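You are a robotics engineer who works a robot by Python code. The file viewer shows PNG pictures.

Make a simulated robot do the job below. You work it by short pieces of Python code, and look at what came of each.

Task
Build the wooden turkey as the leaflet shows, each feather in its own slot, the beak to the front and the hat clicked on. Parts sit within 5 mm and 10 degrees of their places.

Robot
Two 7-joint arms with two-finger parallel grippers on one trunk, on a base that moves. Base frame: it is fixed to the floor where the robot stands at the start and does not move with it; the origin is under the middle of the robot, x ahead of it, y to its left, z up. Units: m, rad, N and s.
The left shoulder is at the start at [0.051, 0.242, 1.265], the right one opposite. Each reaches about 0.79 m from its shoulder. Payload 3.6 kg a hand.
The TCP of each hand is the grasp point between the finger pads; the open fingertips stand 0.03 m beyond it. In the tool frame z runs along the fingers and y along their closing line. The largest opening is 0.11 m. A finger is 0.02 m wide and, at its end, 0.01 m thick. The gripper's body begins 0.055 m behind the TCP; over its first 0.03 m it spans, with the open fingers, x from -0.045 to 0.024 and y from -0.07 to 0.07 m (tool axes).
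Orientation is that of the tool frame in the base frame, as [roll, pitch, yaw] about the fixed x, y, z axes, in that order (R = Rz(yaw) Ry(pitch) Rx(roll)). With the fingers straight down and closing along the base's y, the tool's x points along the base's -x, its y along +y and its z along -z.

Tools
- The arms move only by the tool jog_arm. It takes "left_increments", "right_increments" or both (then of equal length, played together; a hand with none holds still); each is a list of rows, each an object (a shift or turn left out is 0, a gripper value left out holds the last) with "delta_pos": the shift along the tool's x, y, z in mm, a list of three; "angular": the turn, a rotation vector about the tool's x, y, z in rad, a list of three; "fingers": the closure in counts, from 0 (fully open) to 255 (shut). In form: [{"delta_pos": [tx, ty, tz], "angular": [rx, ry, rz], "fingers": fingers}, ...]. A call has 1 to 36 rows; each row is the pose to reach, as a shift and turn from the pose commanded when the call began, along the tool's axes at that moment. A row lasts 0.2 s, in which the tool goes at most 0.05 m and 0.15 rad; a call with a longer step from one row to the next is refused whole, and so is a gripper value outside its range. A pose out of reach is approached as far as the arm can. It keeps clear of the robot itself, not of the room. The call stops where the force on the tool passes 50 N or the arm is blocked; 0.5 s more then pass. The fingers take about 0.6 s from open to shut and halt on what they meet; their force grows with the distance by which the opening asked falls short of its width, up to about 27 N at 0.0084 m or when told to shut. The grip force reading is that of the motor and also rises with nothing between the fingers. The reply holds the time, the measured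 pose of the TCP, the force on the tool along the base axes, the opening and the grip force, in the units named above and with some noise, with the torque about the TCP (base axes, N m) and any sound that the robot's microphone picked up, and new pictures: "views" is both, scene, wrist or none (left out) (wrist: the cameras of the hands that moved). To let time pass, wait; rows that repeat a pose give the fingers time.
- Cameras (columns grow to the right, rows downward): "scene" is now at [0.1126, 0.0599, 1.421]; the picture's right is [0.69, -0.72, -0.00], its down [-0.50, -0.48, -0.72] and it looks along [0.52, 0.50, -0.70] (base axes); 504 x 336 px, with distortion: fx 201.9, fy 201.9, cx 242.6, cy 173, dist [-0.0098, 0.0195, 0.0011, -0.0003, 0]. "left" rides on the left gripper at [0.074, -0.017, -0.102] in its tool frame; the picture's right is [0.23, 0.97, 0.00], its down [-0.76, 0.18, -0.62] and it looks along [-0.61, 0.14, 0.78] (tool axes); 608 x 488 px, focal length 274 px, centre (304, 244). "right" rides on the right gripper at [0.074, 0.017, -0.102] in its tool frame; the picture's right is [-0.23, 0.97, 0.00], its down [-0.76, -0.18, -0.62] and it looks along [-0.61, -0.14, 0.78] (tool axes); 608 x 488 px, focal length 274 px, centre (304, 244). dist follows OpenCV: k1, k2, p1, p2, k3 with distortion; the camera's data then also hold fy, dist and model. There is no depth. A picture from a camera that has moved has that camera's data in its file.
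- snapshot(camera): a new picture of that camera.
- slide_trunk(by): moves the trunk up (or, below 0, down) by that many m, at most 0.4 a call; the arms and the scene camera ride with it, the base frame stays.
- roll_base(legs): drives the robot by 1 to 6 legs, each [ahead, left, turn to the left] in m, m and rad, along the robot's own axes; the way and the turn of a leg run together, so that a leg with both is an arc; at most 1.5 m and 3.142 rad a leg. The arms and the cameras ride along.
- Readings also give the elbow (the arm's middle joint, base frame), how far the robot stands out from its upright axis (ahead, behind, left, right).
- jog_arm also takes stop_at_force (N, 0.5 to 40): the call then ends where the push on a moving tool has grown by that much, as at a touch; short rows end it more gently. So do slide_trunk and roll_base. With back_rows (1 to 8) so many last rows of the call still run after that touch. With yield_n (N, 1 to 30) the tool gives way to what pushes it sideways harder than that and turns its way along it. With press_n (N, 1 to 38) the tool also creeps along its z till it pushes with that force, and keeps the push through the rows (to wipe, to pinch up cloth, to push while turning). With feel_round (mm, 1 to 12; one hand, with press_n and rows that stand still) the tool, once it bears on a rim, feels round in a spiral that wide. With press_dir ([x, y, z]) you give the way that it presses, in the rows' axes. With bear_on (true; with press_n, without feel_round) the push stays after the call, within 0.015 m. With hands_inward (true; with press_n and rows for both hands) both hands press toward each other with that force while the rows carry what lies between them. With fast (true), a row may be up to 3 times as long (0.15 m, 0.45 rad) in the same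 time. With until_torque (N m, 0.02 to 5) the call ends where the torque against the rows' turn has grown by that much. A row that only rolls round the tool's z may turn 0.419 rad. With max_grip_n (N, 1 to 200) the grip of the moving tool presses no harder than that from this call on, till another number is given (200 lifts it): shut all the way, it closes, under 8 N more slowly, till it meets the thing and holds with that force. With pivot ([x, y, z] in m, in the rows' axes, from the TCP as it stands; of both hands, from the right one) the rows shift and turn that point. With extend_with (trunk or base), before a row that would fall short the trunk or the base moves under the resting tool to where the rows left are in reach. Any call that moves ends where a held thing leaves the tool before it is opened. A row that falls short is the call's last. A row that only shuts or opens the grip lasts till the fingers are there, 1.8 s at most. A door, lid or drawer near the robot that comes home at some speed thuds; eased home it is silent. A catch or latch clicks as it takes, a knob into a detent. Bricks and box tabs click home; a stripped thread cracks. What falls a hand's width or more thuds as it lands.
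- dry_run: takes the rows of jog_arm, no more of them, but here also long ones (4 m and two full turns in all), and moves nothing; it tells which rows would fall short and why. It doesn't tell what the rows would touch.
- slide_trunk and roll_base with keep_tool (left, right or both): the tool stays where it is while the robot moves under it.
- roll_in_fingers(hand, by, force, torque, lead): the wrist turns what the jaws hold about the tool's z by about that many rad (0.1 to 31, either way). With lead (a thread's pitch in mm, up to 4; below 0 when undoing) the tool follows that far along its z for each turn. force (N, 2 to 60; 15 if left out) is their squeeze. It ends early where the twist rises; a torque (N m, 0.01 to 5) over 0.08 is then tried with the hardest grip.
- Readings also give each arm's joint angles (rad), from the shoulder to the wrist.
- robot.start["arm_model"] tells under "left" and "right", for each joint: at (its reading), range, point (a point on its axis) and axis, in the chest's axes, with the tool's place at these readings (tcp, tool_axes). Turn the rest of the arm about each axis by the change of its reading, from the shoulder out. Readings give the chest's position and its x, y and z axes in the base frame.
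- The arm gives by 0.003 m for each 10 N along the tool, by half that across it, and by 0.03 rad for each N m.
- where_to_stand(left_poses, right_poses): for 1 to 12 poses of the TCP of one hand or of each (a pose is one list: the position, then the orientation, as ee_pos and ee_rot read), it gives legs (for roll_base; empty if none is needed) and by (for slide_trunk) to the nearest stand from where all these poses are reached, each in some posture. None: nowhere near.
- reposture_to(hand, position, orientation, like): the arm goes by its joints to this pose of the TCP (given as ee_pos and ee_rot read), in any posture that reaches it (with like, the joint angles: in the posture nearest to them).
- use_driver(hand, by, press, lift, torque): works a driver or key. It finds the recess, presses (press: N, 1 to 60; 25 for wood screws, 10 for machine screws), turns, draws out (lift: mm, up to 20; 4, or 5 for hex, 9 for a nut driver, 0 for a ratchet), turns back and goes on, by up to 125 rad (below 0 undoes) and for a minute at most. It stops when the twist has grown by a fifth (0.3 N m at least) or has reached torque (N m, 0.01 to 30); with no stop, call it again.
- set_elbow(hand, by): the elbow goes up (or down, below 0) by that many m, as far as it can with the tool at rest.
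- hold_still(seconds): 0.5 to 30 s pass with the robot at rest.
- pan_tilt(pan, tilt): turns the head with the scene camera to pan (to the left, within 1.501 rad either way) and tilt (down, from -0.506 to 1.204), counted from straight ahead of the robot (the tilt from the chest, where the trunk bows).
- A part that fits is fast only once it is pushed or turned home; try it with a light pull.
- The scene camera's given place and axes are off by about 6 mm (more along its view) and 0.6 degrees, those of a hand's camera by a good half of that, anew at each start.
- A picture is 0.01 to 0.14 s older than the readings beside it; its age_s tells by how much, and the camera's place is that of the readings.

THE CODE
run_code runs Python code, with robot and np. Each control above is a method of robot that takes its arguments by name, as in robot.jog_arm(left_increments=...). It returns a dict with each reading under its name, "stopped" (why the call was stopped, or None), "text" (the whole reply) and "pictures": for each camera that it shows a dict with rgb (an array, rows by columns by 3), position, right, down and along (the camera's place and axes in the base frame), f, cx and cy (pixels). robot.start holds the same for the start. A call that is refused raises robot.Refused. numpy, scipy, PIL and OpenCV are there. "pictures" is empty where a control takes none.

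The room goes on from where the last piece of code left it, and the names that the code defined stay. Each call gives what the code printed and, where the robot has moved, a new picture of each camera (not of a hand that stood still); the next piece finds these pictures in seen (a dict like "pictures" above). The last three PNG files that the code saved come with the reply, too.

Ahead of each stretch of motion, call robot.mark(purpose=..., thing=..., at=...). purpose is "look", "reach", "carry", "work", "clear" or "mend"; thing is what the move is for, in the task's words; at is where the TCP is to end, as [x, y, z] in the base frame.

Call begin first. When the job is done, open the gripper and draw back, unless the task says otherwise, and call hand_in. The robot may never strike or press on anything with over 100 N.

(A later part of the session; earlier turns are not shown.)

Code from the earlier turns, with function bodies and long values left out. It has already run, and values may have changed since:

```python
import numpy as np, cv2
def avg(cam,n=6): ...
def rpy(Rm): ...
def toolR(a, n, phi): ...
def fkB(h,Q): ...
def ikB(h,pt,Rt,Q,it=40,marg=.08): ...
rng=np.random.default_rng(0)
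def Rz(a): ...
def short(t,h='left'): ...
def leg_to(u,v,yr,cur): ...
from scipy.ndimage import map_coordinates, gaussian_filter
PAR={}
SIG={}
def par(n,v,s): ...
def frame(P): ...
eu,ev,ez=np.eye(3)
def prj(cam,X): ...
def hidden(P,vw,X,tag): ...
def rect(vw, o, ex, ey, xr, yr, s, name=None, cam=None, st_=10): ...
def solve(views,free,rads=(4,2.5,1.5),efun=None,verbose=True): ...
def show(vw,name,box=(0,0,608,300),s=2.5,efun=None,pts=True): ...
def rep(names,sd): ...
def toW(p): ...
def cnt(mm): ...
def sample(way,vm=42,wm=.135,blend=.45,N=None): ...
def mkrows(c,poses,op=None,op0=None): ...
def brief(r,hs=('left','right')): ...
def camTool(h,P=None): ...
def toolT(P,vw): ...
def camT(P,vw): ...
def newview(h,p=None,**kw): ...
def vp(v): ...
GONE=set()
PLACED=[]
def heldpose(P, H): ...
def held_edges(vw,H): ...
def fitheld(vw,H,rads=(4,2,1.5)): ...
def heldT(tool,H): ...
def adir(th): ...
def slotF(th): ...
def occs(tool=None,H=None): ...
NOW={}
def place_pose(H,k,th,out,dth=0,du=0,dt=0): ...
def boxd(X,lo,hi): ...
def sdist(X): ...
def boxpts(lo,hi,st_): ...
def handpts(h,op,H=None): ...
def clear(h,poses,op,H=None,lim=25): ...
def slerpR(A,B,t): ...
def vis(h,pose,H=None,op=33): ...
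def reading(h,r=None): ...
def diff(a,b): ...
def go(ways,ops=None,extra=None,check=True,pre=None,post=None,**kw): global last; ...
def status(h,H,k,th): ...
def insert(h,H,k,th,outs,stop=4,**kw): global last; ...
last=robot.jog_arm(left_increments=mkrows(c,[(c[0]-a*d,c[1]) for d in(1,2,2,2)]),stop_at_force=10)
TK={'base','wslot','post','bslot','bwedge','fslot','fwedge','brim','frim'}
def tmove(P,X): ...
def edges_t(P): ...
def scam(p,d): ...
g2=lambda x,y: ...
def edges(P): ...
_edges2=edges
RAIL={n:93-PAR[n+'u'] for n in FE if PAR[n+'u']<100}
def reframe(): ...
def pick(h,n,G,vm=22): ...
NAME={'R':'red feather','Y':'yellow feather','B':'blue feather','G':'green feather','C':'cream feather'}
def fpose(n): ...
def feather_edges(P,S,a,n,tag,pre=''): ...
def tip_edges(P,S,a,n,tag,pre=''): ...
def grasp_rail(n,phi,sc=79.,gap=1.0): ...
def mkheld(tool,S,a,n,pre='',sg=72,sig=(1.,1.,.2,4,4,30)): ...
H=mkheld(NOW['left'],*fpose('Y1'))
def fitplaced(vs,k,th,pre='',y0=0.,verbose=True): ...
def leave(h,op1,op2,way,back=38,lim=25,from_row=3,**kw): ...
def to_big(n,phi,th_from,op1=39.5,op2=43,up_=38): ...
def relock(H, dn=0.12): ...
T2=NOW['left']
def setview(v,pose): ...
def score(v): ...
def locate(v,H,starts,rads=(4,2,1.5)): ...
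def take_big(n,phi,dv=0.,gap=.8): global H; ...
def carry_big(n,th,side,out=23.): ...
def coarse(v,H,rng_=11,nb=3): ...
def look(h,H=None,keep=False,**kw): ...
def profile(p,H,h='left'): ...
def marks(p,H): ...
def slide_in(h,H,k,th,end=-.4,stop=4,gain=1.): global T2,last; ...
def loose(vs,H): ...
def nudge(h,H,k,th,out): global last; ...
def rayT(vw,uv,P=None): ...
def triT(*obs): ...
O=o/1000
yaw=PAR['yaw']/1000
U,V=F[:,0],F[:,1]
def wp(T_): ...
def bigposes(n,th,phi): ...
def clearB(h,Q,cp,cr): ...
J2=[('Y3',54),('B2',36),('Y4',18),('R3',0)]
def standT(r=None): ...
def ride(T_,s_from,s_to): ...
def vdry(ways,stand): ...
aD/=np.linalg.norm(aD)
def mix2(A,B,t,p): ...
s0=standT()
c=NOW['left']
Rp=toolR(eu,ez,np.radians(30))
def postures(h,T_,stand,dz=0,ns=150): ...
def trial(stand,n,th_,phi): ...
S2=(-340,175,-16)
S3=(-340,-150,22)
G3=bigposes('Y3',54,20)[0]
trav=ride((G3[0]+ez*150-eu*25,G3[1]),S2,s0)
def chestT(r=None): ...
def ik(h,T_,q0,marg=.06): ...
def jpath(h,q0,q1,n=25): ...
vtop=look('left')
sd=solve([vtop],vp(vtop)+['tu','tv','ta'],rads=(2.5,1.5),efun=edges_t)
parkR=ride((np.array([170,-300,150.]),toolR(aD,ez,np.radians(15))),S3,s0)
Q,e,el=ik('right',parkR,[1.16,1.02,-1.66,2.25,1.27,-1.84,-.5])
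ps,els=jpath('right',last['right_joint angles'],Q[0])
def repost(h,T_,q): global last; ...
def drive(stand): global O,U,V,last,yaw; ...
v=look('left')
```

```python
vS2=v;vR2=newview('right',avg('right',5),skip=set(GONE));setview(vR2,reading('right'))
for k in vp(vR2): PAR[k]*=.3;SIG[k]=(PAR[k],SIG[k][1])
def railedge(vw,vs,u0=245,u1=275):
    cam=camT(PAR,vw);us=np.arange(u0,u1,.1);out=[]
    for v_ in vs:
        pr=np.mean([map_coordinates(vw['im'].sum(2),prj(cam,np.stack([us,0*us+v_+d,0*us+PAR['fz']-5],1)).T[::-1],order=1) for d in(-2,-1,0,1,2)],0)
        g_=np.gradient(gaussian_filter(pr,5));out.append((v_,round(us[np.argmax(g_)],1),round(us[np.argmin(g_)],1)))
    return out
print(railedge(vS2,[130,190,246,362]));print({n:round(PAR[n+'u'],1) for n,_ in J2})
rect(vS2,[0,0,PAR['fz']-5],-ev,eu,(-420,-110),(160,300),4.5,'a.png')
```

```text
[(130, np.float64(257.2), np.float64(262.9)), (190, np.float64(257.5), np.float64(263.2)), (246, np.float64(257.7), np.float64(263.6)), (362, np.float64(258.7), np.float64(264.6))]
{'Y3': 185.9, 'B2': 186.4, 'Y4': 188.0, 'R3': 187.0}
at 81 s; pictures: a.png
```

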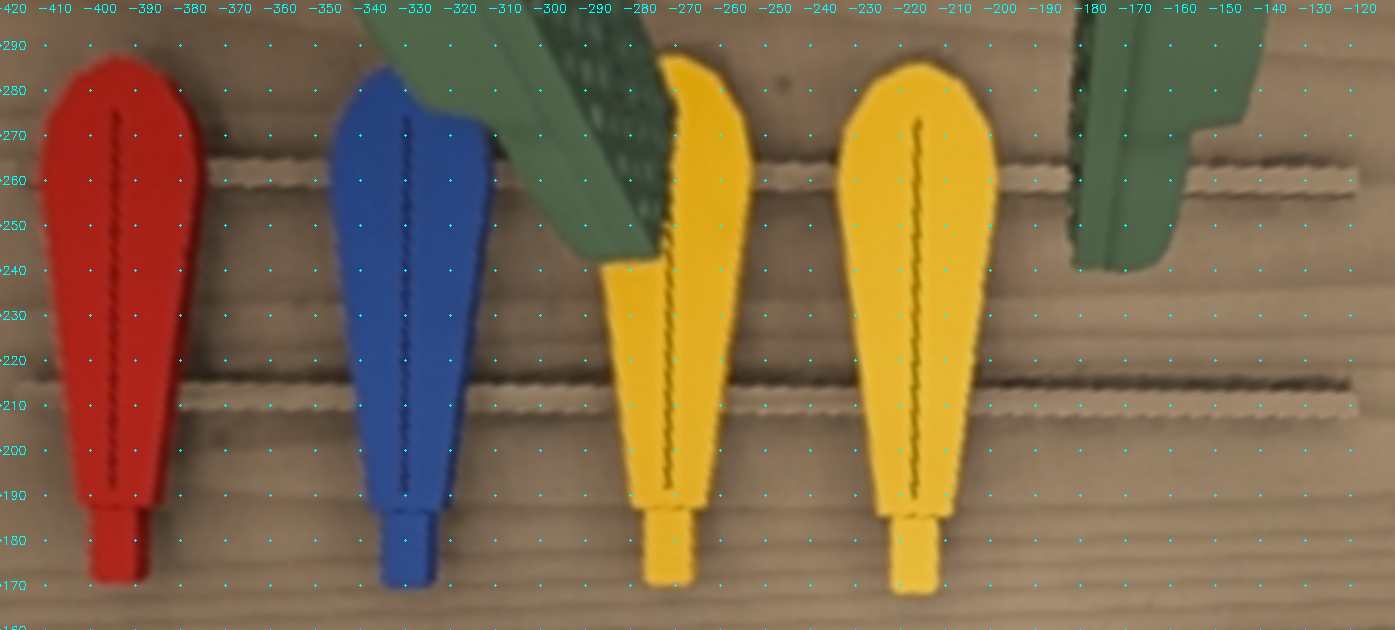

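```python
RAIL.update(Y3=77.5,Y4=75.8,B2=77.9,R3=77.8)
G=grasp_rail('Y3',20);pre=(G[0]+ez*30,G[1])
print(robot.dry_run(left_increments=mkrows(NOW['left'],[pre,(G[0]-ez*2,G[1])]))['text'])
robot.mark(purpose='reach',thing='yellow feather',at=toW(G[0]))
go({'left':[pre]});v=look('left');print('seen-target',diff(NOW['left'],pre))
sd=solve([v,vS2],vp(v)+vp(vS2)+[n+k for n,_ in J2 for k in'uva'],rads=(2,1.5));NOW['left']=toolT(PAR,v)
vpick=take_big('Y3',20,gap=.6);par('h0',PAR['h0'],.08);print(marks(vpick['p'],H))
def way_far(th,out=22.):
    c=NOW['left'];T1=place_pose(H,'b',th,out);via=place_pose(H,'b',th-2,50);via[0][0]-=3
    return [(c[0]+ez*55,c[1]),(np.array([185,c[0][1]*.6+via[0][1]*.4+15,max(via[0][2]+10,170)]),slerpR(c[1],T1[1],.5)),via,T1]
th=54;way=way_far(th);c=NOW['left']
clear('left',sample([c]+way,vm=15,wm=.05)[5:],33,H)
print(robot.dry_run(left_increments=mkrows(c,sample([c]+way+[place_pose(H,'b',th,0)])))['text'])
```

```text
every row is in reach
t 82.0 stopped: None
  left F [0.9, -0.2, 0.0] open 0.043 grip 0.1 q [1.422, 0.265, -1.478, 0.593, 2.325, -2.079, 1.306]
  reading-target [-0.63  1.34  2.66 -5.28 -2.01 -0.41]
score 251 view offset [-0.92 -0.65 -1.12  1.56  2.75  0.6 ] +- [0.08 0.06 0.11]
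seen-target [-0.29  0.8   2.38 -4.52 -1.62 -1.54]
n, med|r|: [(298, 0.11), (225, 0.14)]
t 83.7 stopped: None
  left F [0.1, 0.1, 1.5] open 0.0334 grip 26.9 q [1.375, 0.173, -1.47, 0.401, 2.255, -2.018, 1.176]
  reading-target [-0.01 -0.38  1.26  1.51  2.93  3.85]
score 187 view offset [-1.06  0.53  1.52  0.09  0.47 -0.81] +- [0.08 0.06 0.13]
seen-target [-0.32  0.19 -0.12  2.16  2.22  4.26] n pts 209
n, med|r|: [(75, 0.1)]
in hand (a,w,n mm; roll,pitch,yaw mrad): [-0.52 -0.33  0.15  0.49  0.57  8.15] +- [0.09 0.05 0.15 3.91 3.56 0.87]
n, med|r|: [(75, 0.11)]
in hand (a,w,n mm; roll,pitch,yaw mrad): [-0.53 -0.32  0.01  0.05  1.46  8.27] +- [0.07 0.04 0.05 1.   2.12 0.8 ]
[  4.   86.7 -16.8  98.4]
clear: held-b+72 3.8@25, finger-b+72 4.5@36, held-arcb 5.2@36 / 37
every row is in reach
at 84 s; pictures: scene, left
```

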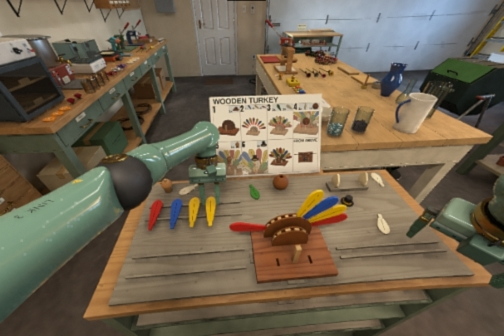

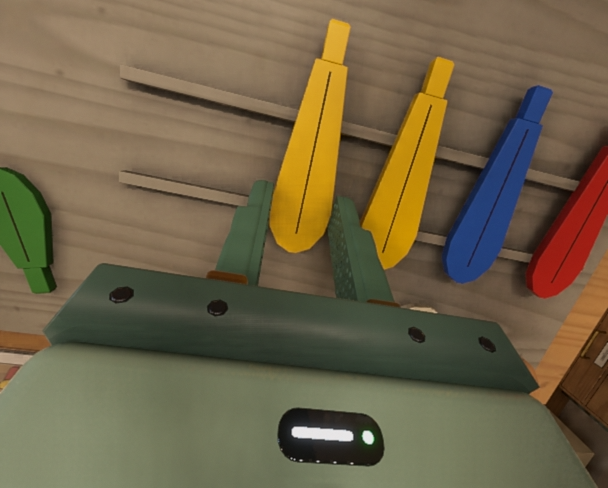

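```python
def way_far(th,out=21.5,dth=7,vo=56,dz=25):
    c=NOW['left'];T1=place_pose(H,'b',th,out);via=place_pose(H,'b',th-dth,vo);via[0][0]-=2
    return [(c[0]+ez*55,c[1]),(np.array([180,c[0][1]*.5+via[0][1]*.5+10,max(via[0][2]+dz,170)]),slerpR(c[1],T1[1],.55)),via,T1]
way=way_far(th);P_=sample([c]+way,vm=15,wm=.05)
clear('left',P_[5:-5],33,H);clear('left',P_[-5:],33,H)
robot.mark(purpose='carry',thing='yellow feather to its back slot',at=toW(place_pose(H,'b',th,0)[0]))
go({'left':way})
v=look('left',H);print('seen-target',diff(NOW['left'],way[-1]));q=status('left',H,'b',th);print(marks(v['p'],H));show(v,'a.png',(230,0,470,130),6.3)
```

```text
clear: held-b+72 16.9@23 / 32
clear: finger-b+72 4.3@4, held-arcb 4.7@4, held-b+72 8.4@4 / 5
t 87.5 stopped: None
  left F [-0.4, 0.2, 0.3] open 0.0334 grip 26.7 q [0.698, 0.513, -1.447, 2.229, -0.038, -1.974, 3.011]
  reading-target [-0.08 -0.52 -2.42  4.84  0.83  1.44]
n, med|r|: [(71, 0.32)]
in hand (a,w,n mm; roll,pitch,yaw mrad): [-0.46 -0.16 -0.02 -0.06  0.62  5.99] +- [0.06 0.05 0.05 1.   1.4  0.89]
score 69 view offset [-0.57  1.   -1.78 -0.44 -0.35 -0.18] +- [0.25 0.07 0.11]
seen-target [ 1.22  0.06 -4.46  4.43  0.19 -0.03]
quill end (out,w,n): [ 2.08  4.43 -1.31] shoulder: [18.98  4.31 -1.3 ] axis tilt mrad [-6.7  0.7] roll 0.0
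[  4.   86.6 -15.4  98.4]
at 88 s; pictures: scene, left, a.png
```

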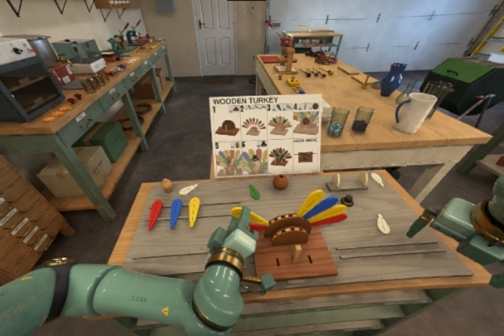

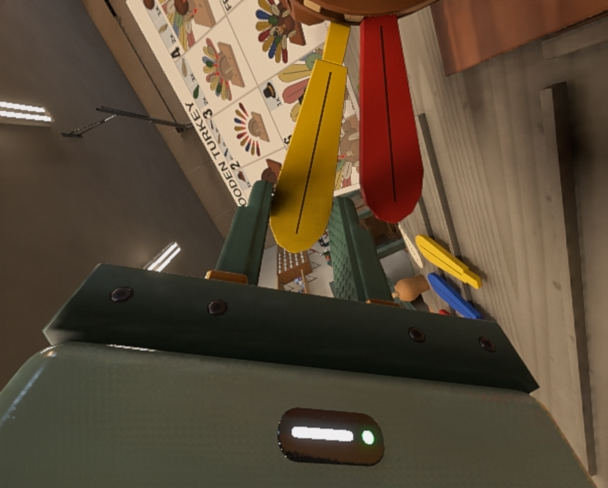

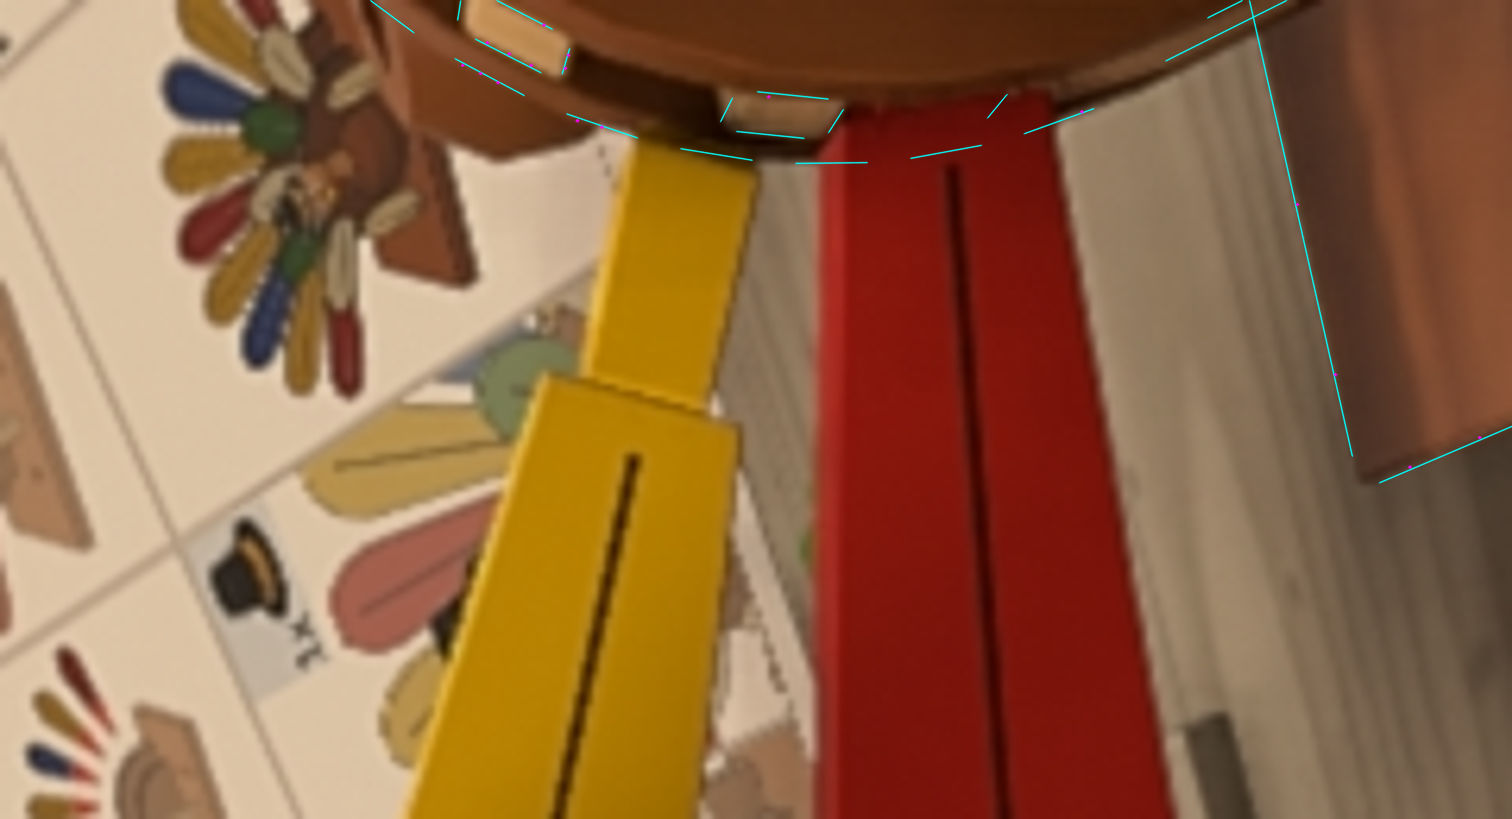

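```python
print(chestT()[0],frame(PAR)[1].T@(np.array(last['left_elbow'])*1000-frame(PAR)[0]))
def settle_in(h,H,k,th,out=19.3,tries=2,end=-.3,tolw=.9,toln=.8):
    for i in range(tries):
        v,q=nudge(h,H,k,th,out-.4*i)
        if abs(q[1])<tolw and abs(q[2])<toln and len(v['M'])>18:
            v,q=slide_in(h,H,k,th,end=end);return v,q,True
    return v,q,False
v,q,ok=settle_in('left',H,'b',th);print(ok,last['left_joint angles'])
show(v,'a.png',(230,0,470,130),6.3)
```

```text
[-309.5597  165.0855  357.0253] [-23.7277 466.1698 122.3253]
n, med|r|: [(74, 0.29)]
in hand (a,w,n mm; roll,pitch,yaw mrad): [-0.46 -0.14 -0.02 -0.1   0.72  7.03] +- [0.05 0.05 0.05 1.   1.33 0.93]
score 87 view offset [ 0.05  0.87 -1.62  0.14 -0.37 -0.31] +- [0.25 0.08 0.14]
seen-target [-0.93  0.38  0.6   2.34  3.52  0.24] reading [-0.86 -1.01  2.77  2.    1.73  0.59]
quill end (out,w,n): [ 3.   -0.02  1.13] shoulder: [19.91 -0.16  1.11] axis tilt mrad [-8.  -1.3] roll 3.0
n, med|r|: [(74, 0.27)]
in hand (a,w,n mm; roll,pitch,yaw mrad): [-0.5  -0.15 -0.01 -0.1   1.24  6.7 ] +- [0.05 0.05 0.05 1.   1.34 0.9 ]
score 85 view offset [ 0.5   0.96 -1.71 -0.95 -0.42 -0.49] +- [0.24 0.07 0.11]
seen-target [ 0.69  0.49  0.03  0.53 -1.68  0.32] reading [-1.39 -0.33  1.89  1.48 -2.62  0.35]
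quill end (out,w,n): [ 2.4   0.3  -0.76] shoulder: [19.31  0.15 -0.77] axis tilt mrad [-8.9 -0.6] roll 1.8
quill end (out,w,n): [ 2.4   0.3  -0.76] shoulder: [19.31  0.15 -0.77] axis tilt mrad [-8.9 -0.6] roll 1.8
t 91.0 stopped: None
  left F [-1.7, 1.9, -1.6] open 0.0334 grip 27.2 q [0.443, 0.387, -1.194, 2.161, -0.274, -1.728, 2.704]
  F (a,w,n): [1.  2.7 0.8]
n, med|r|: [(49, 0.26)]
in hand (a,w,n mm; roll,pitch,yaw mrad): [-0.47 -0.13 -0.01 -0.01  1.43 -2.37] +- [0.06 0.06 0.05 1.   1.49 1.5 ]
score 34 view offset [-0.72  0.52 -2.06 -0.69 -0.15 -1.23] +- [0.22 0.06 0.1 ]
quill end (out,w,n): [-17.38   0.23  -0.2 ] shoulder: [-0.48 -0.   -0.19] axis tilt mrad [-13.9   0.8] roll 1.0
True [0.443, 0.387, -1.194, 2.161, -0.274, -1.728, 2.704]
at 91 s; pictures: scene, left, a.png
```

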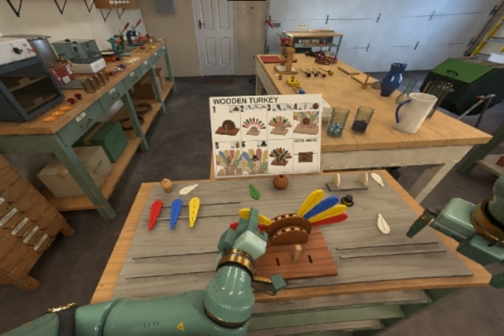

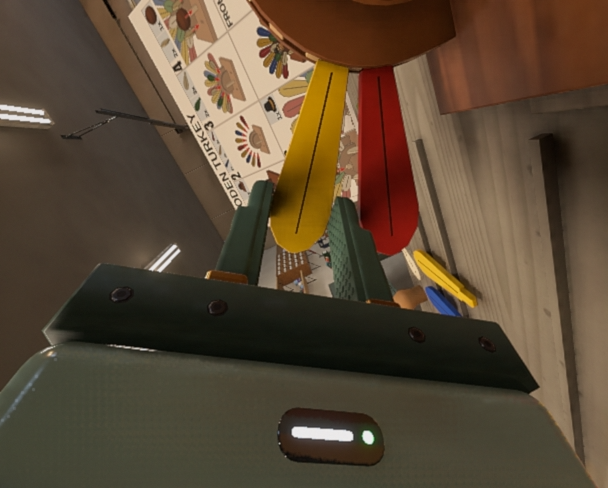

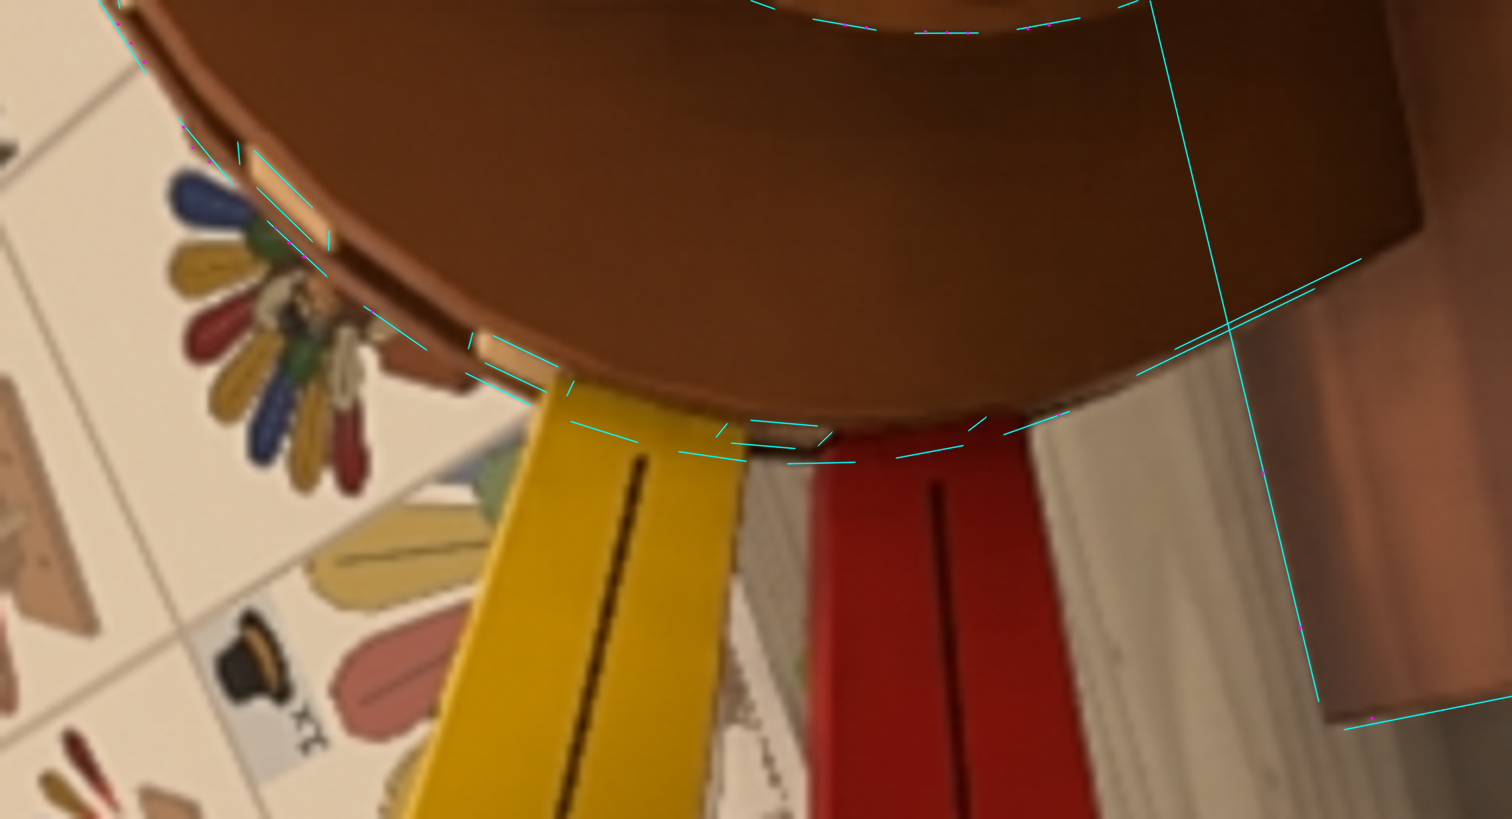

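```python
def leave2(h,op1,op2,th,way,lim=20,out=55,**kw):
    c=NOW[h];a=adir(th);w=[(c[0]-c[1][:,2]*13+a*6,c[1]),(c[0]-c[1][:,2]*13+a*out,c[1])]+way
    clear(h,sample([c]+w,vm=15,wm=.05)[3:],op2,lim=lim)
    return go({h:w},{h:(op2,3)},pre=[{'fingers':int(round(cnt(op1)))}],**kw)
def to_far(n,phi,th_from):
    c=NOW['left'];G=grasp_rail(n,phi);pre=(G[0]+ez*30,G[1]);b=c[0]+adir(th_from)*55
    way=[(np.array([180,(b[1]+G[0][1])/2+15,max(b[2]+15,175)]),slerpR(c[1],G[1],.5)),(G[0]+ez*75-eu*8,G[1]),pre]
    robot.mark(purpose='clear',thing='let go; on to the '+NAME[n[0]],at=toW(pre[0]))
    leave2('left',39.5,43,th_from,way);v=look('left');print('seen-target',diff(NOW['left'],pre))
    if len(v['M'])<60: raise RuntimeError('fit')
PLACED.append(('b',th,''));NOW['left']=T2
to_far('B2',20,th)
vpick=take_big('B2',20,gap=.6);par('h0',PAR['h0'],.08);print(marks(vpick['p'],H))
th=36;way=way_far(th,out=23);c=NOW['left'];P_=sample([c]+way,vm=15,wm=.05)
clear('left',P_[5:-5],33,H);clear('left',P_[-5:],33,H)
print(robot.dry_run(left_increments=mkrows(c,sample([c]+way+[place_pose(H,'b',th,0)])))['text'])
```

```text
clear: finger-head 18.3@40 / 41
t 95.3 stopped: None
  left F [-0.4, -0.2, 0.3] open 0.0434 grip 0.1 q [1.18, 0.499, -0.904, 0.866, 2.101, -2.44, 1.459]
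  reading-target [-0.17 -3.37  1.62 -5.27 -0.99 -6.05]
score 199 view offset [-0.17 -0.68 -0.53 -0.18 -1.08 -2.63] +- [0.08 0.07 0.07]
seen-target [-1.   -3.81  0.47 -5.99 -1.69 -7.14]
t 96.8 stopped: None
  left F [-0.5, 0.2, 0.8] open 0.0335 grip 26.4 q [1.143, 0.463, -0.88, 0.778, 1.965, -2.339, 1.335]
  reading-target [ 0.39  0.97  0.02  3.38 -0.09  5.81]
score 139 view offset [-0.42 -1.06 -0.21  0.34 -1.1  -1.25] +- [0.07 0.04 0.05]
seen-target [-0.52  0.66 -0.19  3.35 -1.09  3.08] n pts 160
n, med|r|: [(75, 0.12)]
in hand (a,w,n mm; roll,pitch,yaw mrad): [-0.8   0.17 -0.28 -0.72 -0.92  3.3 ] +- [0.09 0.05 0.15 3.91 3.56 0.9 ]
n, med|r|: [(75, 0.15)]
in hand (a,w,n mm; roll,pitch,yaw mrad): [-0.79  0.15 -0.1  -0.07 -1.75  3.16] +- [0.07 0.05 0.05 1.   2.13 0.82]
[  3.8  86.6 -16.7 100.6]
clear: held-b+54 0.7@26 / 30
clear: finger-b+54 5.0@4, held-arcb 6.2@4, held-b+54 8.7@4 / 5
every row is in reach
at 97 s; pictures: scene, left
```

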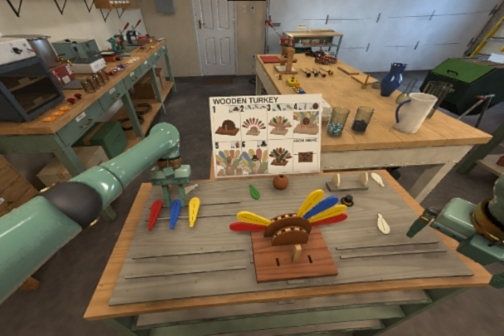

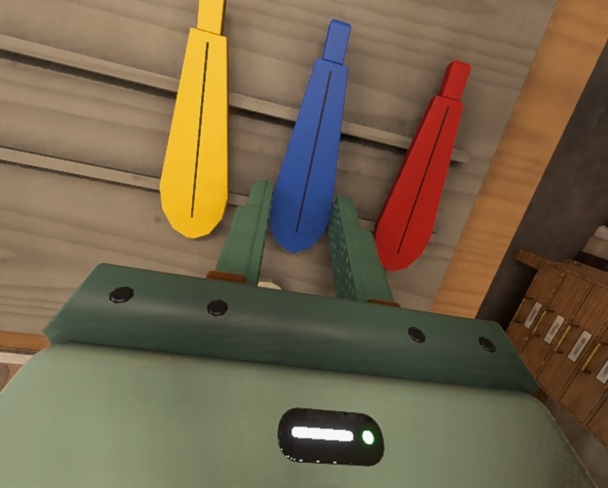

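```python
def mindist(h,poses,op,H,skip=()):
    X=np.vstack([x[::2] if k=='finger' else x for k,x in handpts(h,op,H).items()]);Y=np.concatenate([X@Rm.T+p for p,Rm in poses])
    return min(d.min() for n,d in sdist(Y).items() if n not in skip)
def best_way(h,mk,space,op,H,need=14,cut=(5,22),n=50):
    c=NOW[h];res_=[]
    for i in range(n):
        x=[rng.uniform(*s_) for s_ in space];w=mk(*x);P_=sample([c]+w,vm=16,wm=.06)
        keep=[p for p in P_ if np.linalg.norm(p[0]-c[0])>cut[0]*5 and np.linalg.norm(p[0]-w[-1][0])>cut[1]]
        m=mindist(h,keep,op,H);L=sum(np.linalg.norm(a[0]-b[0]) for a,b in zip(P_,P_[1:]));res_.append((min(m,need)*30-L,m,L,x,w))
    res_.sort(key=lambda r:-r[0])
    for r in res_[:6]:
        t=robot.dry_run(**{h+'_increments':mkrows(c,sample([c]+r[4]))})['text']
        if 'every row' in t and r[1]>need-4: print('path clear %.1f length %.0f'%r[1:3],np.round(r[3],2));return r[4]
        print('  no: %.1f'%r[1],short(t,h))
    raise RuntimeError('no path')
def far_mk(th,out=23):
    c=NOW['left'];T1=place_pose(H,'b',th,out)
    def mk(dth,vo,du,um,fv,dz,sl):
        via=place_pose(H,'b',th-dth,vo);via[0][0]+=du
        return [(c[0]+ez*55,c[1]),(np.array([um,c[0][1]*fv+via[0][1]*(1-fv),via[0][2]+dz]),slerpR(c[1],T1[1],sl)),via,T1]
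    return mk
SP=[(0,7),(50,75),(-3,12),(150,200),(.15,.5),(5,55),(.5,.8)]
def carry_far(n,th,SP=SP):
    way=best_way('left',far_mk(th),SP,33,H)
    robot.mark(purpose='carry',thing=NAME[n[0]]+' to its back slot',at=toW(place_pose(H,'b',th,0)[0]))
    go({'left':way})
    v=look('left',H);print('seen-target',diff(NOW['left'],way[-1]));q=status('left',H,'b',th);print(marks(v['p'],H));return v,q
v,q=carry_far('B2',th);show(v,'a.png',(230,0,470,130),6.3)
```

```text
path clear 16.3 length 393 [  3.72  56.37   9.1  178.44   0.3   11.64   0.74]
t 100.4 stopped: None
  left F [-1.3, -1.2, -0.8] open 0.0335 grip 26.6 q [0.679, 0.3, -1.271, 2.217, 0.159, -2.189, 2.599]
  reading-target [ 0.78  0.79  1.18 -4.32 -0.56 -0.45]
n, med|r|: [(75, 0.22)]
in hand (a,w,n mm; roll,pitch,yaw mrad): [-0.71  0.39 -0.14 -0.16 -3.73  2.02] +- [0.05 0.05 0.05 1.   1.35 0.86]
score 92 view offset [-0.7   0.14 -1.73 -0.22  0.9   1.67] +- [0.33 0.29 0.29]
seen-target [ 1.54  2.29 -0.78 -2.74 -0.67  0.38]
quill end (out,w,n): [ 6.91  2.39 -1.82] shoulder: [23.82  2.42 -1.78] axis tilt mrad [1.6 2.7] roll -0.2
[  3.9  86.4 -16.6  97.6]
at 100 s; pictures: scene, left, a.png
```

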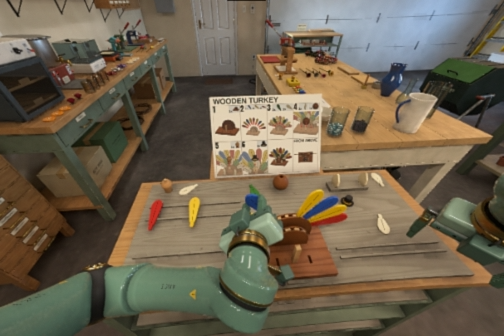

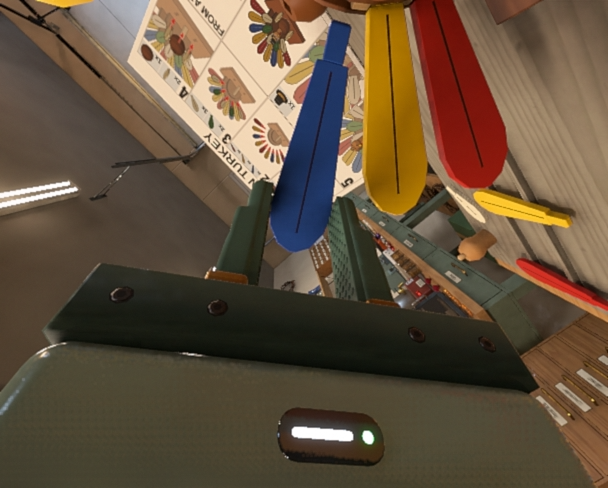

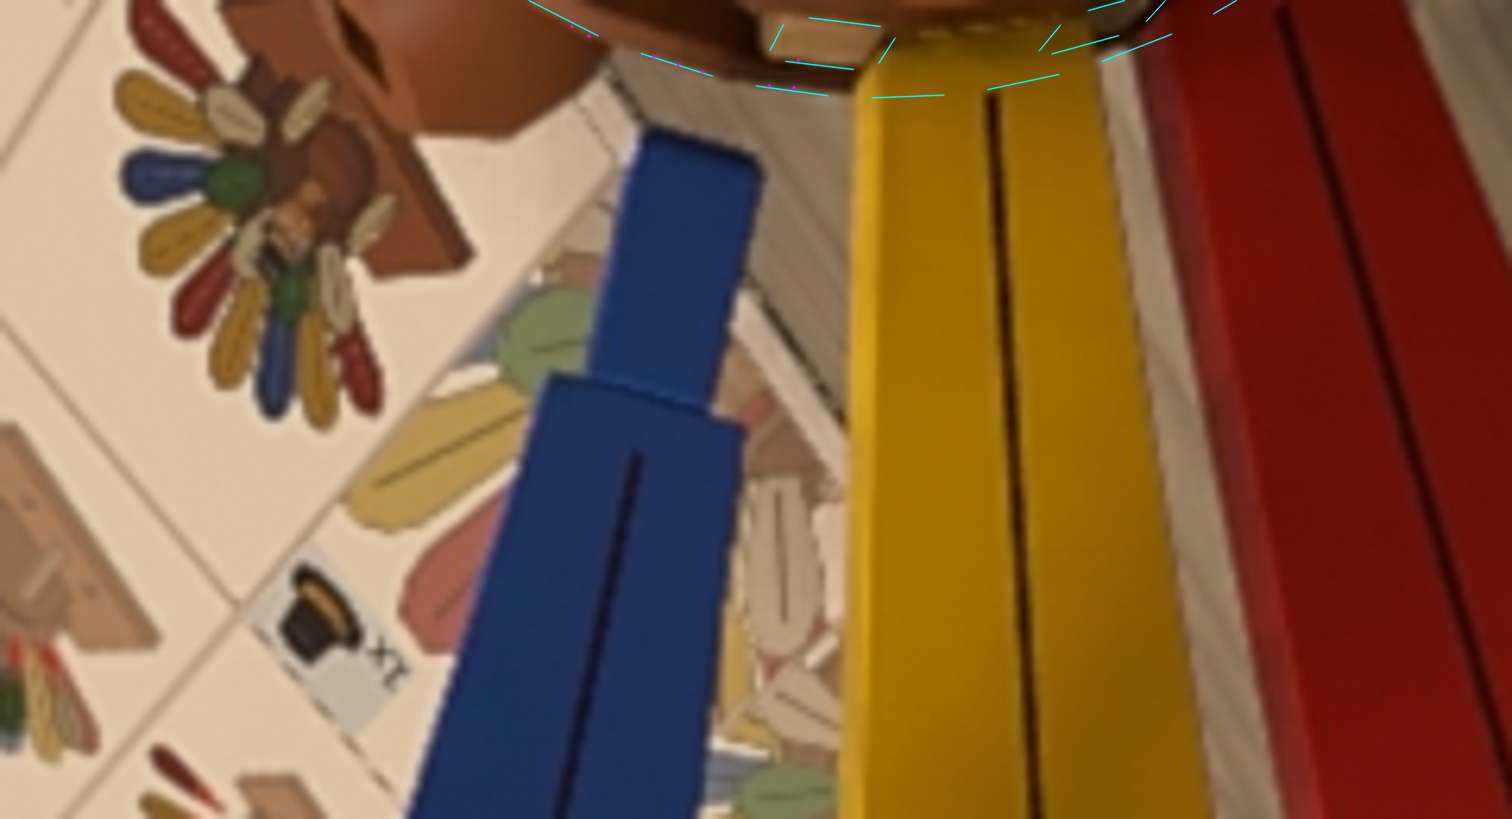

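```python
import inspect
TH={'cos':.2,'grad':13}
def measure(P,vw,E,rad=2.5,step=3.):
    cam=camT(P,vw);M=[];ts=np.arange(-rad-1.5,rad+1.51,.25)
    for j,(a,b,ty,n1,n2,tag) in enumerate(E):
        if ty=='none' or (vw['tags'] is not None and tag not in vw['tags']) or tag in vw.get('skip',()) or tag=='finger': continue
        vd=cam[0]-(a+b)/2;dist=np.linalg.norm(vd);vd/=dist;c1=vd@n1
        if ty=='sil':
            if c1*(vd@n2)>=0: continue
        elif c1<(TH['cos'] if dist<230 and tag!='base' else .3): continue
        if ty=='mouth' and vd@n2>.12: continue
        if ((a-cam[0])@cam[1])[2]<15 or ((b-cam[0])@cam[1])[2]<15: continue
        pa,pb=prj(cam,[a,b]);L=np.linalg.norm(pb-pa)
        if L<.3: continue
        k=int(min(40 if tag=='base' else 14,max(3 if ty=='mouth' else 2,L/step)));lam=(np.arange(k)+.5)/k;X=a+(b-a)*lam[:,None];q=prj(cam,X)
        ok=(q[:,0]>2)&(q[:,0]<605)&(q[:,1]>2)&(q[:,1]<485)
        if not ok.any(): continue
        ok&=~hidden(P,vw,X,tag)
        tg=(pb-pa)/L;nr=np.array([-tg[1],tg[0]])
        for l_,q_ in zip(lam[ok],q[ok]):
            offs=np.array([-1,0,1])*min(1.,L/k/2)
            pp=q_+ts[:,None,None]*nr+offs[None,:,None]*tg
            pr=np.stack([map_coordinates(vw['im'][...,c],[pp[...,1],pp[...,0]],order=1,mode='nearest').mean(1) for c in range(3)],1)
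            sc=np.zeros(len(ts))
            if ty=='ridge': s_=pr.sum(1);sc[6:-6]=((s_[:-12]+s_[12:])/2-s_[6:-6])/2
            else: sc[6:-6]=np.linalg.norm(pr[9:-3]-pr[3:-9],axis=1)
            i=int(np.argmax(sc))
            if sc[i]<(8 if ty=='ridge' else TH['grad']) or i<=6 or i>=len(ts)-7: continue
            lo=i;hi=i
            while lo>6 and sc[lo-1]>.6*sc[i]: lo-=1
            while hi<len(ts)-7 and sc[hi+1]>.6*sc[i]: hi+=1
            w_=sc[lo:hi+1]-.6*sc[i];t=(ts[lo:hi+1]*w_).sum()/w_.sum()
            M.append((j,l_,*(q_+t*nr),*nr))
    return np.array(M).reshape(-1,6)
def occs(tool=None,H=None):
    o=[]
    if H is not None:
        S,Fm=heldT(tool,H);L=PAR[H['pre']+'Lb'];o+=[('Held',S,Fm,[-18,-6,-3],[1,6,3]),('Held',S,Fm,[-.7,-9.5,-3],[8,9.5,3]),('Held',S,Fm,[8,-14,-3.5],[L*.3,14,3.5]),('Held',S,Fm,[L*.3,-19.5,-3.5],[L+2,19.5,3.5])]
    for k,th,pre in PLACED:
        S=np.array([PAR['u'+k],0,PAR['c'+k]])+adir(th)*PAR['R'+k];L=PAR[pre+'Lb']
        o+=[('Pl',S,slotF(th),[-.7,-9.3,-3],[8,9.3,3]),('Pl',S,slotF(th),[8,-13,-4],[20,13,4]),('Pl',S,slotF(th),[20,-17,-5],[L*.4,17,5]),('Pl',S,slotF(th),[L*.4,-26,-8],[L+3,26,8])]
    return o
LOG=[];BIAS={'left':np.zeros(3),'right':np.zeros(3)}
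def look(h,H=None,keep=False,local=None,**kw):
    local=(H is not None) if local is None else local
    v=newview(h,skip=set(GONE),**kw);setview(v,reading(h))
    if local: v['tags']=TK
    for i,k in enumerate(vp(v)): PAR[k]=PAR[k]*.3+(BIAS[h][i] if local and i<3 else 0);SIG[k]=(PAR[k],SIG[k][1]*1.3)
    v['prior']=np.array([PAR[k] for k in vp(v)[:3]])-(BIAS[h] if local else 0)
    if H is not None: fitheld(v,H)
    locate(v,H,coarse(v,H),rads=(2.5,1.5,1.5));LOG.append(v);print('  vs readings',(np.array([PAR[k] for k in vp(v)[:3]])-v['prior']).round(2))
    return v
BIAS['left']=np.array([-.2,.8,-1.8])
v=look('left',H);q=status('left',H,'b',th);show(v,'a.png',(230,0,560,80),4.6)
```

```text
n, med|r|: [(75, 0.23)]
in hand (a,w,n mm; roll,pitch,yaw mrad): [-0.71  0.39 -0.14 -0.16 -3.72  2.04] +- [0.05 0.05 0.05 1.   1.35 0.86]
score 17 view offset [-1.46  0.95 -2.27 -0.31  0.39  0.38] +- [0.34 0.17 0.2 ]
  vs readings [-1.22  1.41 -2.34]
quill end (out,w,n): [ 7.07  3.48 -1.4 ] shoulder: [23.98  3.51 -1.36] axis tilt mrad [1.9 2.3] roll -1.5
at 100 s; pictures: a.png
```

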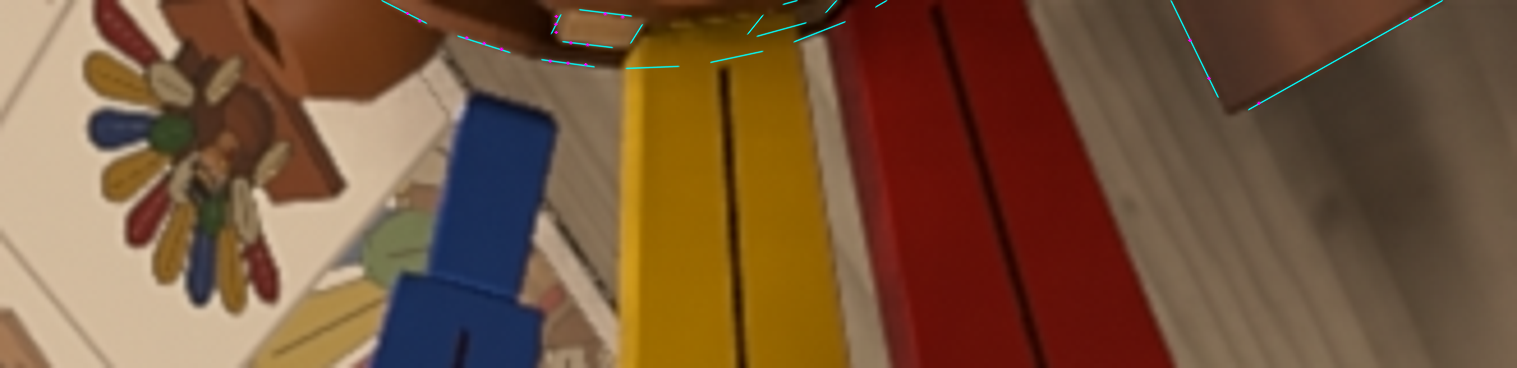

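```python
BIAS['left']=np.array([-.6,1.1,-2.0])
def settle_in(h,H,k,th,out=19.3,tries=2,end=-.3,tolw=1.1,toln=1.0):
    for i in range(tries):
        v,q=nudge(h,H,k,th,out-.4*i)
        if abs(q[1])<tolw and abs(q[2])<toln and len(v['M'])>15:
            v,q=slide_in(h,H,k,th,end=end,gain=.7);return v,q,True
    return v,q,False
v,q,ok=settle_in('left',H,'b',th);print(ok,last['left_joint angles'])
show(v,'a.png',(230,0,470,130),6.3)
```

```text
n, med|r|: [(75, 0.21)]
in hand (a,w,n mm; roll,pitch,yaw mrad): [-0.84  0.42 -0.11 -0.15 -1.9   3.3 ] +- [0.05 0.05 0.05 1.   1.33 0.86]
score 34 view offset [-2.2  -0.38 -1.8   1.44  0.84 -0.42] +- [0.25 0.11 0.1 ]
  vs readings [-1.96  0.43 -1.42]
seen-target [-0.47 -0.44  0.4   2.96  0.9   2.05] reading [-0.1  -3.13  0.94  3.48  0.66  1.48]
quill end (out,w,n): [ 2.35 -0.33  0.61] shoulder: [19.26 -0.33  0.63] axis tilt mrad [0.2 1. ] roll 0.7
quill end (out,w,n): [ 2.35 -0.33  0.61] shoulder: [19.26 -0.33  0.63] axis tilt mrad [0.2 1. ] roll 0.7
t 103.5 stopped: None
  left F [-0.3, 0.9, -0.1] open 0.0335 grip 26.5 q [0.677, 0.265, -1.304, 2.133, 0.112, -2.143, 2.618]
  F (a,w,n): [ 0.5  0.8 -0.1]
n, med|r|: [(50, 0.18)]
in hand (a,w,n mm; roll,pitch,yaw mrad): [-0.82  0.39 -0.11 -0.12 -2.09  0.62] +- [0.06 0.05 0.05 1.   1.48 1.35]
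score 44 view offset [-1.9  -0.38 -0.79  1.58  0.55 -0.61] +- [0.21 0.11 0.07]
  vs readings [-1.64  0.35 -1.21]
quill end (out,w,n): [-16.35   0.32   0.64] shoulder: [0.56 0.3  0.63] axis tilt mrad [-1.2 -0.7] roll -0.6
True [0.677, 0.265, -1.304, 2.133, 0.112, -2.143, 2.618]
at 104 s; pictures: scene, left, a.png
```

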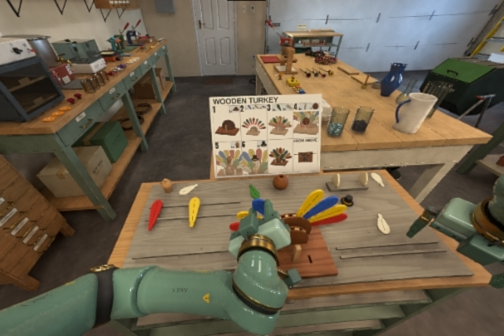

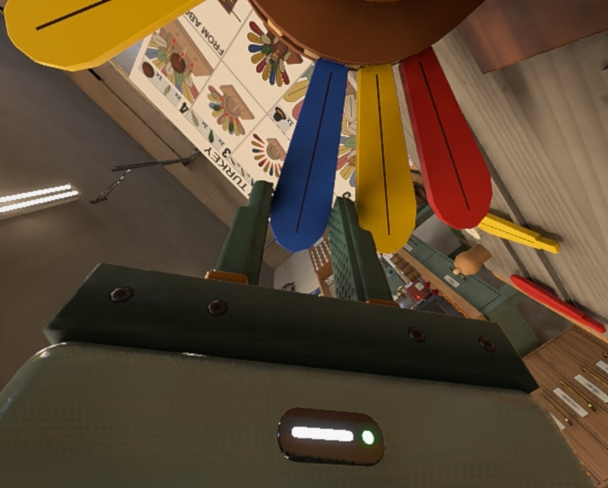

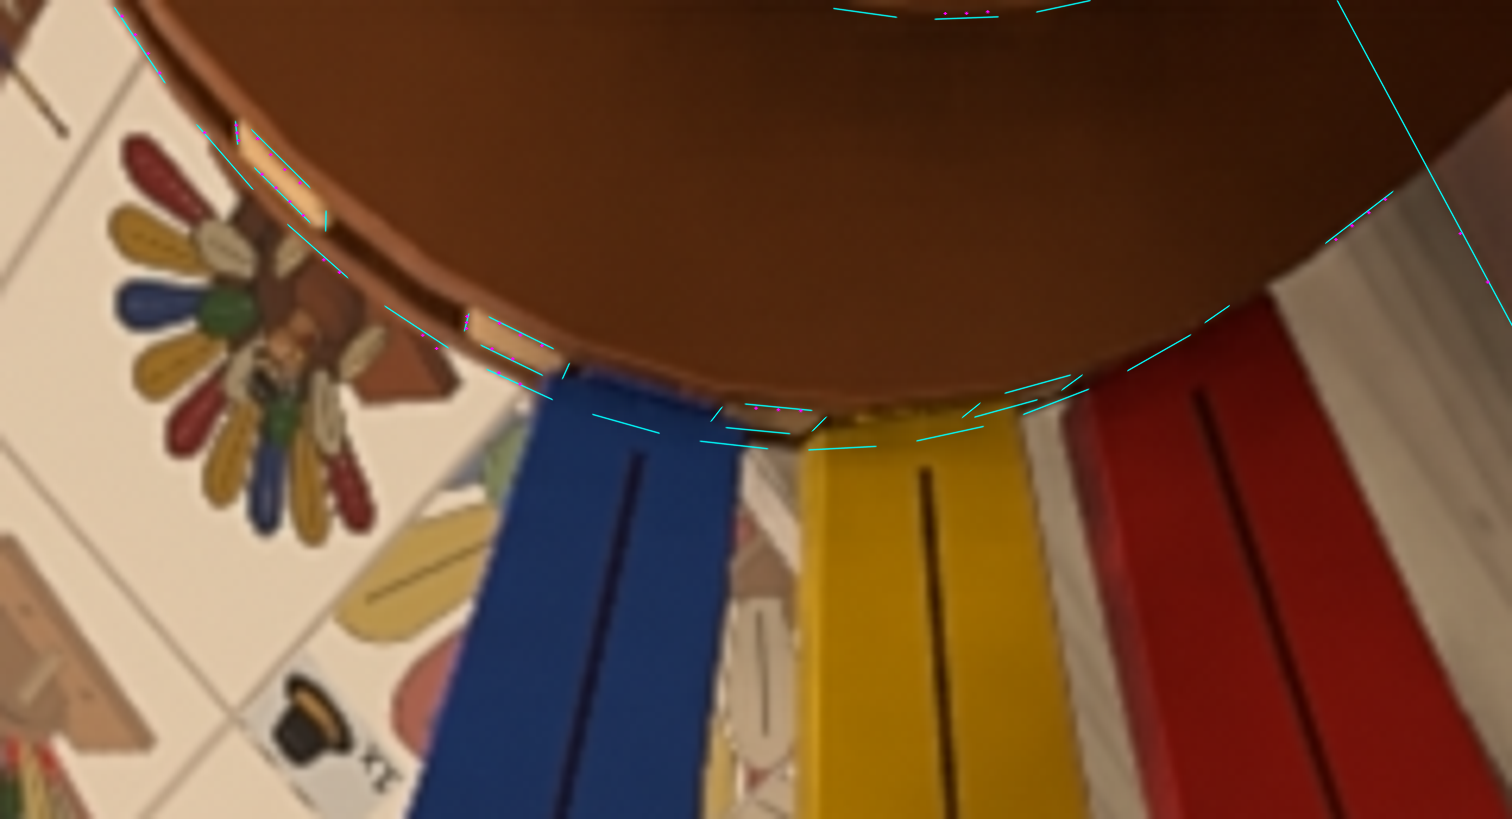

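```python
LM={}
def occs(tool=None,H=None):
    o=[]
    if H is not None:
        S,Fm=heldT(tool,H);L=PAR[H['pre']+'Lb'];o+=[('Held',S,Fm,[-18,-6,-3],[1,6,3]),('Held',S,Fm,[-.7,-9.5,-3],[8,9.5,3]),('Held',S,Fm,[8,-14,-3.5],[L*.3,14,3.5]),('Held',S,Fm,[L*.3,-19.5,-3.5],[L+2,19.5,3.5])]
    for k,th,pre in PLACED:
        S=np.array([PAR['u'+k],0,PAR['c'+k]])+adir(th)*PAR['R'+k];L=PAR[pre+'Lb'];t='L%s%+d'%(k,th);Fm=slotF(th)
        if t in LM:
            S,Fm=LM[t][:2];sm=PAR[pre+'sm'];o+=[(t,S,Fm,[-.7,-9.3,-3],[8,9.3,3]),(t,S,Fm,[8,-13.5,-3],[sm*.5,13.5,3]),(t,S,Fm,[sm*.5,-18.5,-3],[L+1,18.5,3])]
        else: o+=[(t,S,Fm,[-.7,-9.3,-3],[8,9.3,3]),(t,S,Fm,[8,-13,-4],[20,13,4]),(t,S,Fm,[20,-17,-5],[L*.4,17,5]),(t,S,Fm,[L*.4,-24,-8],[L+3,24,8])]
    return o
def blade_edges(P,S,Fm,tag,pre):
    E=feather_edges(P,S,Fm[:,0],Fm[:,2],tag,pre);return E[:2]+E[3:4]+tip_edges(P,S,Fm[:,0],Fm[:,2],tag,pre)
_edges4=_edges2
def edges(P):
    E=_edges4(P)
    for t,(S,Fm,pre) in LM.items(): E+=blade_edges(P,S,Fm,t,pre)
    return E
def fitplaced(vs,k,th,pre='',y0=None,store=True):
    F0=slotF(th);C=np.array([PAR['u'+k],0,PAR['c'+k]])+F0[:,0]*PAR['R'+k];t='L%s%+d'%(k,th);y0=65*np.sign(th) if y0 is None else y0
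    def ps_(P):
        d=np.array([P['p%d'%j] for j in range(6)]);F2=F0@cv2.Rodrigues(d[3:]/1000)[0];return C+F0@d[:3]-F0[:,0]*8+F2[:,0]*8,F2
    def ef(P): return blade_edges(P,*ps_(P),t,pre)
    v2=[dict(w,tags=None,skip=()) for w in vs];best=None
    for yy,pp in((y0,0),(y0,35),(y0,-35),(y0*.4,0),(-y0*.4,0),(y0*1.4,0)):
        for j,(m_,s_) in enumerate(((0.2,1.),(0,.7),(0,.4),(0,20),(0,40),(y0,60))): par('p%d'%j,m_,s_)
        PAR['p5']=yy;PAR['p4']=pp
        solve(v2,['p%d'%j for j in range(6)],rads=(6,3,1.5),efun=ef,verbose=False);n=sum(len(w['M']) for w in v2)
        if best is None or n>best[0]: best=(n,ps_(PAR))
    S,Fm=best[1];print(t,'pts',best[0],'shoulder (out,w,n)',((S-C)@F0).round(1),'lean in plane %.1f, out of plane %.1f deg'%tuple(np.degrees((Fm[:,0]@F0)[1:])),'middle off',((S+Fm[:,0]*PAR[pre+'Lb']/2-C-F0[:,0]*PAR[pre+'Lb']/2)@F0).round(1))
    if store: LM[t]=(S,Fm,pre);TK.add(t)
for t_ in(72,54): fitplaced(LOG[-3:],'b',t_)
BIAS['left']=np.array([-1.3,.7,-1.6])
PLACED.append(('b',th,''));NOW['left']=T2
c=NOW['left'];G=grasp_rail('Y4',20);pre=(G[0]+ez*30,G[1])
def leave_mk(c,th_from,G,pre,back=13):
    a=adir(th_from)
    def mk(out,um,fv,dz,sl,uu):
        p2=c[0]-c[1][:,2]*back+a*out
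        return [(c[0]-c[1][:,2]*back+a*6,c[1]),(p2,c[1]),(np.array([um,G[0][1]*fv+p2[1]*(1-fv),p2[2]+dz]),slerpR(c[1],G[1],sl)),(pre[0]+ez*uu-eu*8,G[1]),pre]
    return mk
def to_far(n,phi,th_from):
    c=NOW['left'];G=grasp_rail(n,phi);pre=(G[0]+ez*30,G[1])
    way=best_way('left',leave_mk(c,th_from,G,pre),[(40,70),(130,200),(.3,.7),(-25,25),(.3,.6),(30,60)],43,None,need=13,cut=(9,22),n=40)
    robot.mark(purpose='clear',thing='let go; on to the '+NAME[n[0]],at=toW(pre[0]))
    go({'left':way},{'left':(43,3)},pre=[{'fingers':int(round(cnt(39.5)))}]);v=look('left');print('seen-target',diff(NOW['left'],pre))
    if len(v['M'])<60: raise RuntimeError('fit')
to_far('Y4',20,th)
```

```text
Lb+72 pts 2 shoulder (out,w,n) [0.1 0.8 0.1] lean in plane 4.7, out of plane 0.4 deg middle off [-0.1  4.9  0.4]
Lb+54 pts 3 shoulder (out,w,n) [-0.7  2.6  0.3] lean in plane 10.6, out of plane 1.2 deg middle off [-1.5 11.7  1.4]
path clear 18.2 length 337 [ 46.43 182.5    0.55 -21.97   0.3   33.72]
t 107.6 stopped: None
  left F [0.7, -0.4, 0.0] open 0.0433 grip 0.0 q [1.222, 0.349, -0.899, 0.738, 2.028, -2.407, 1.468]
  reading-target [-0.14 -3.8   1.58 -6.15  3.99  1.34]
score 146 view offset [-0.33 -0.17 -0.91 -0.28 -0.31 -0.88] +- [0.08 0.07 0.12]
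  vs readings [-0.52  0.19 -1.08]
seen-target [-0.63 -2.49  0.1  -4.65  3.67 -1.09]
at 108 s; pictures: scene, left
```

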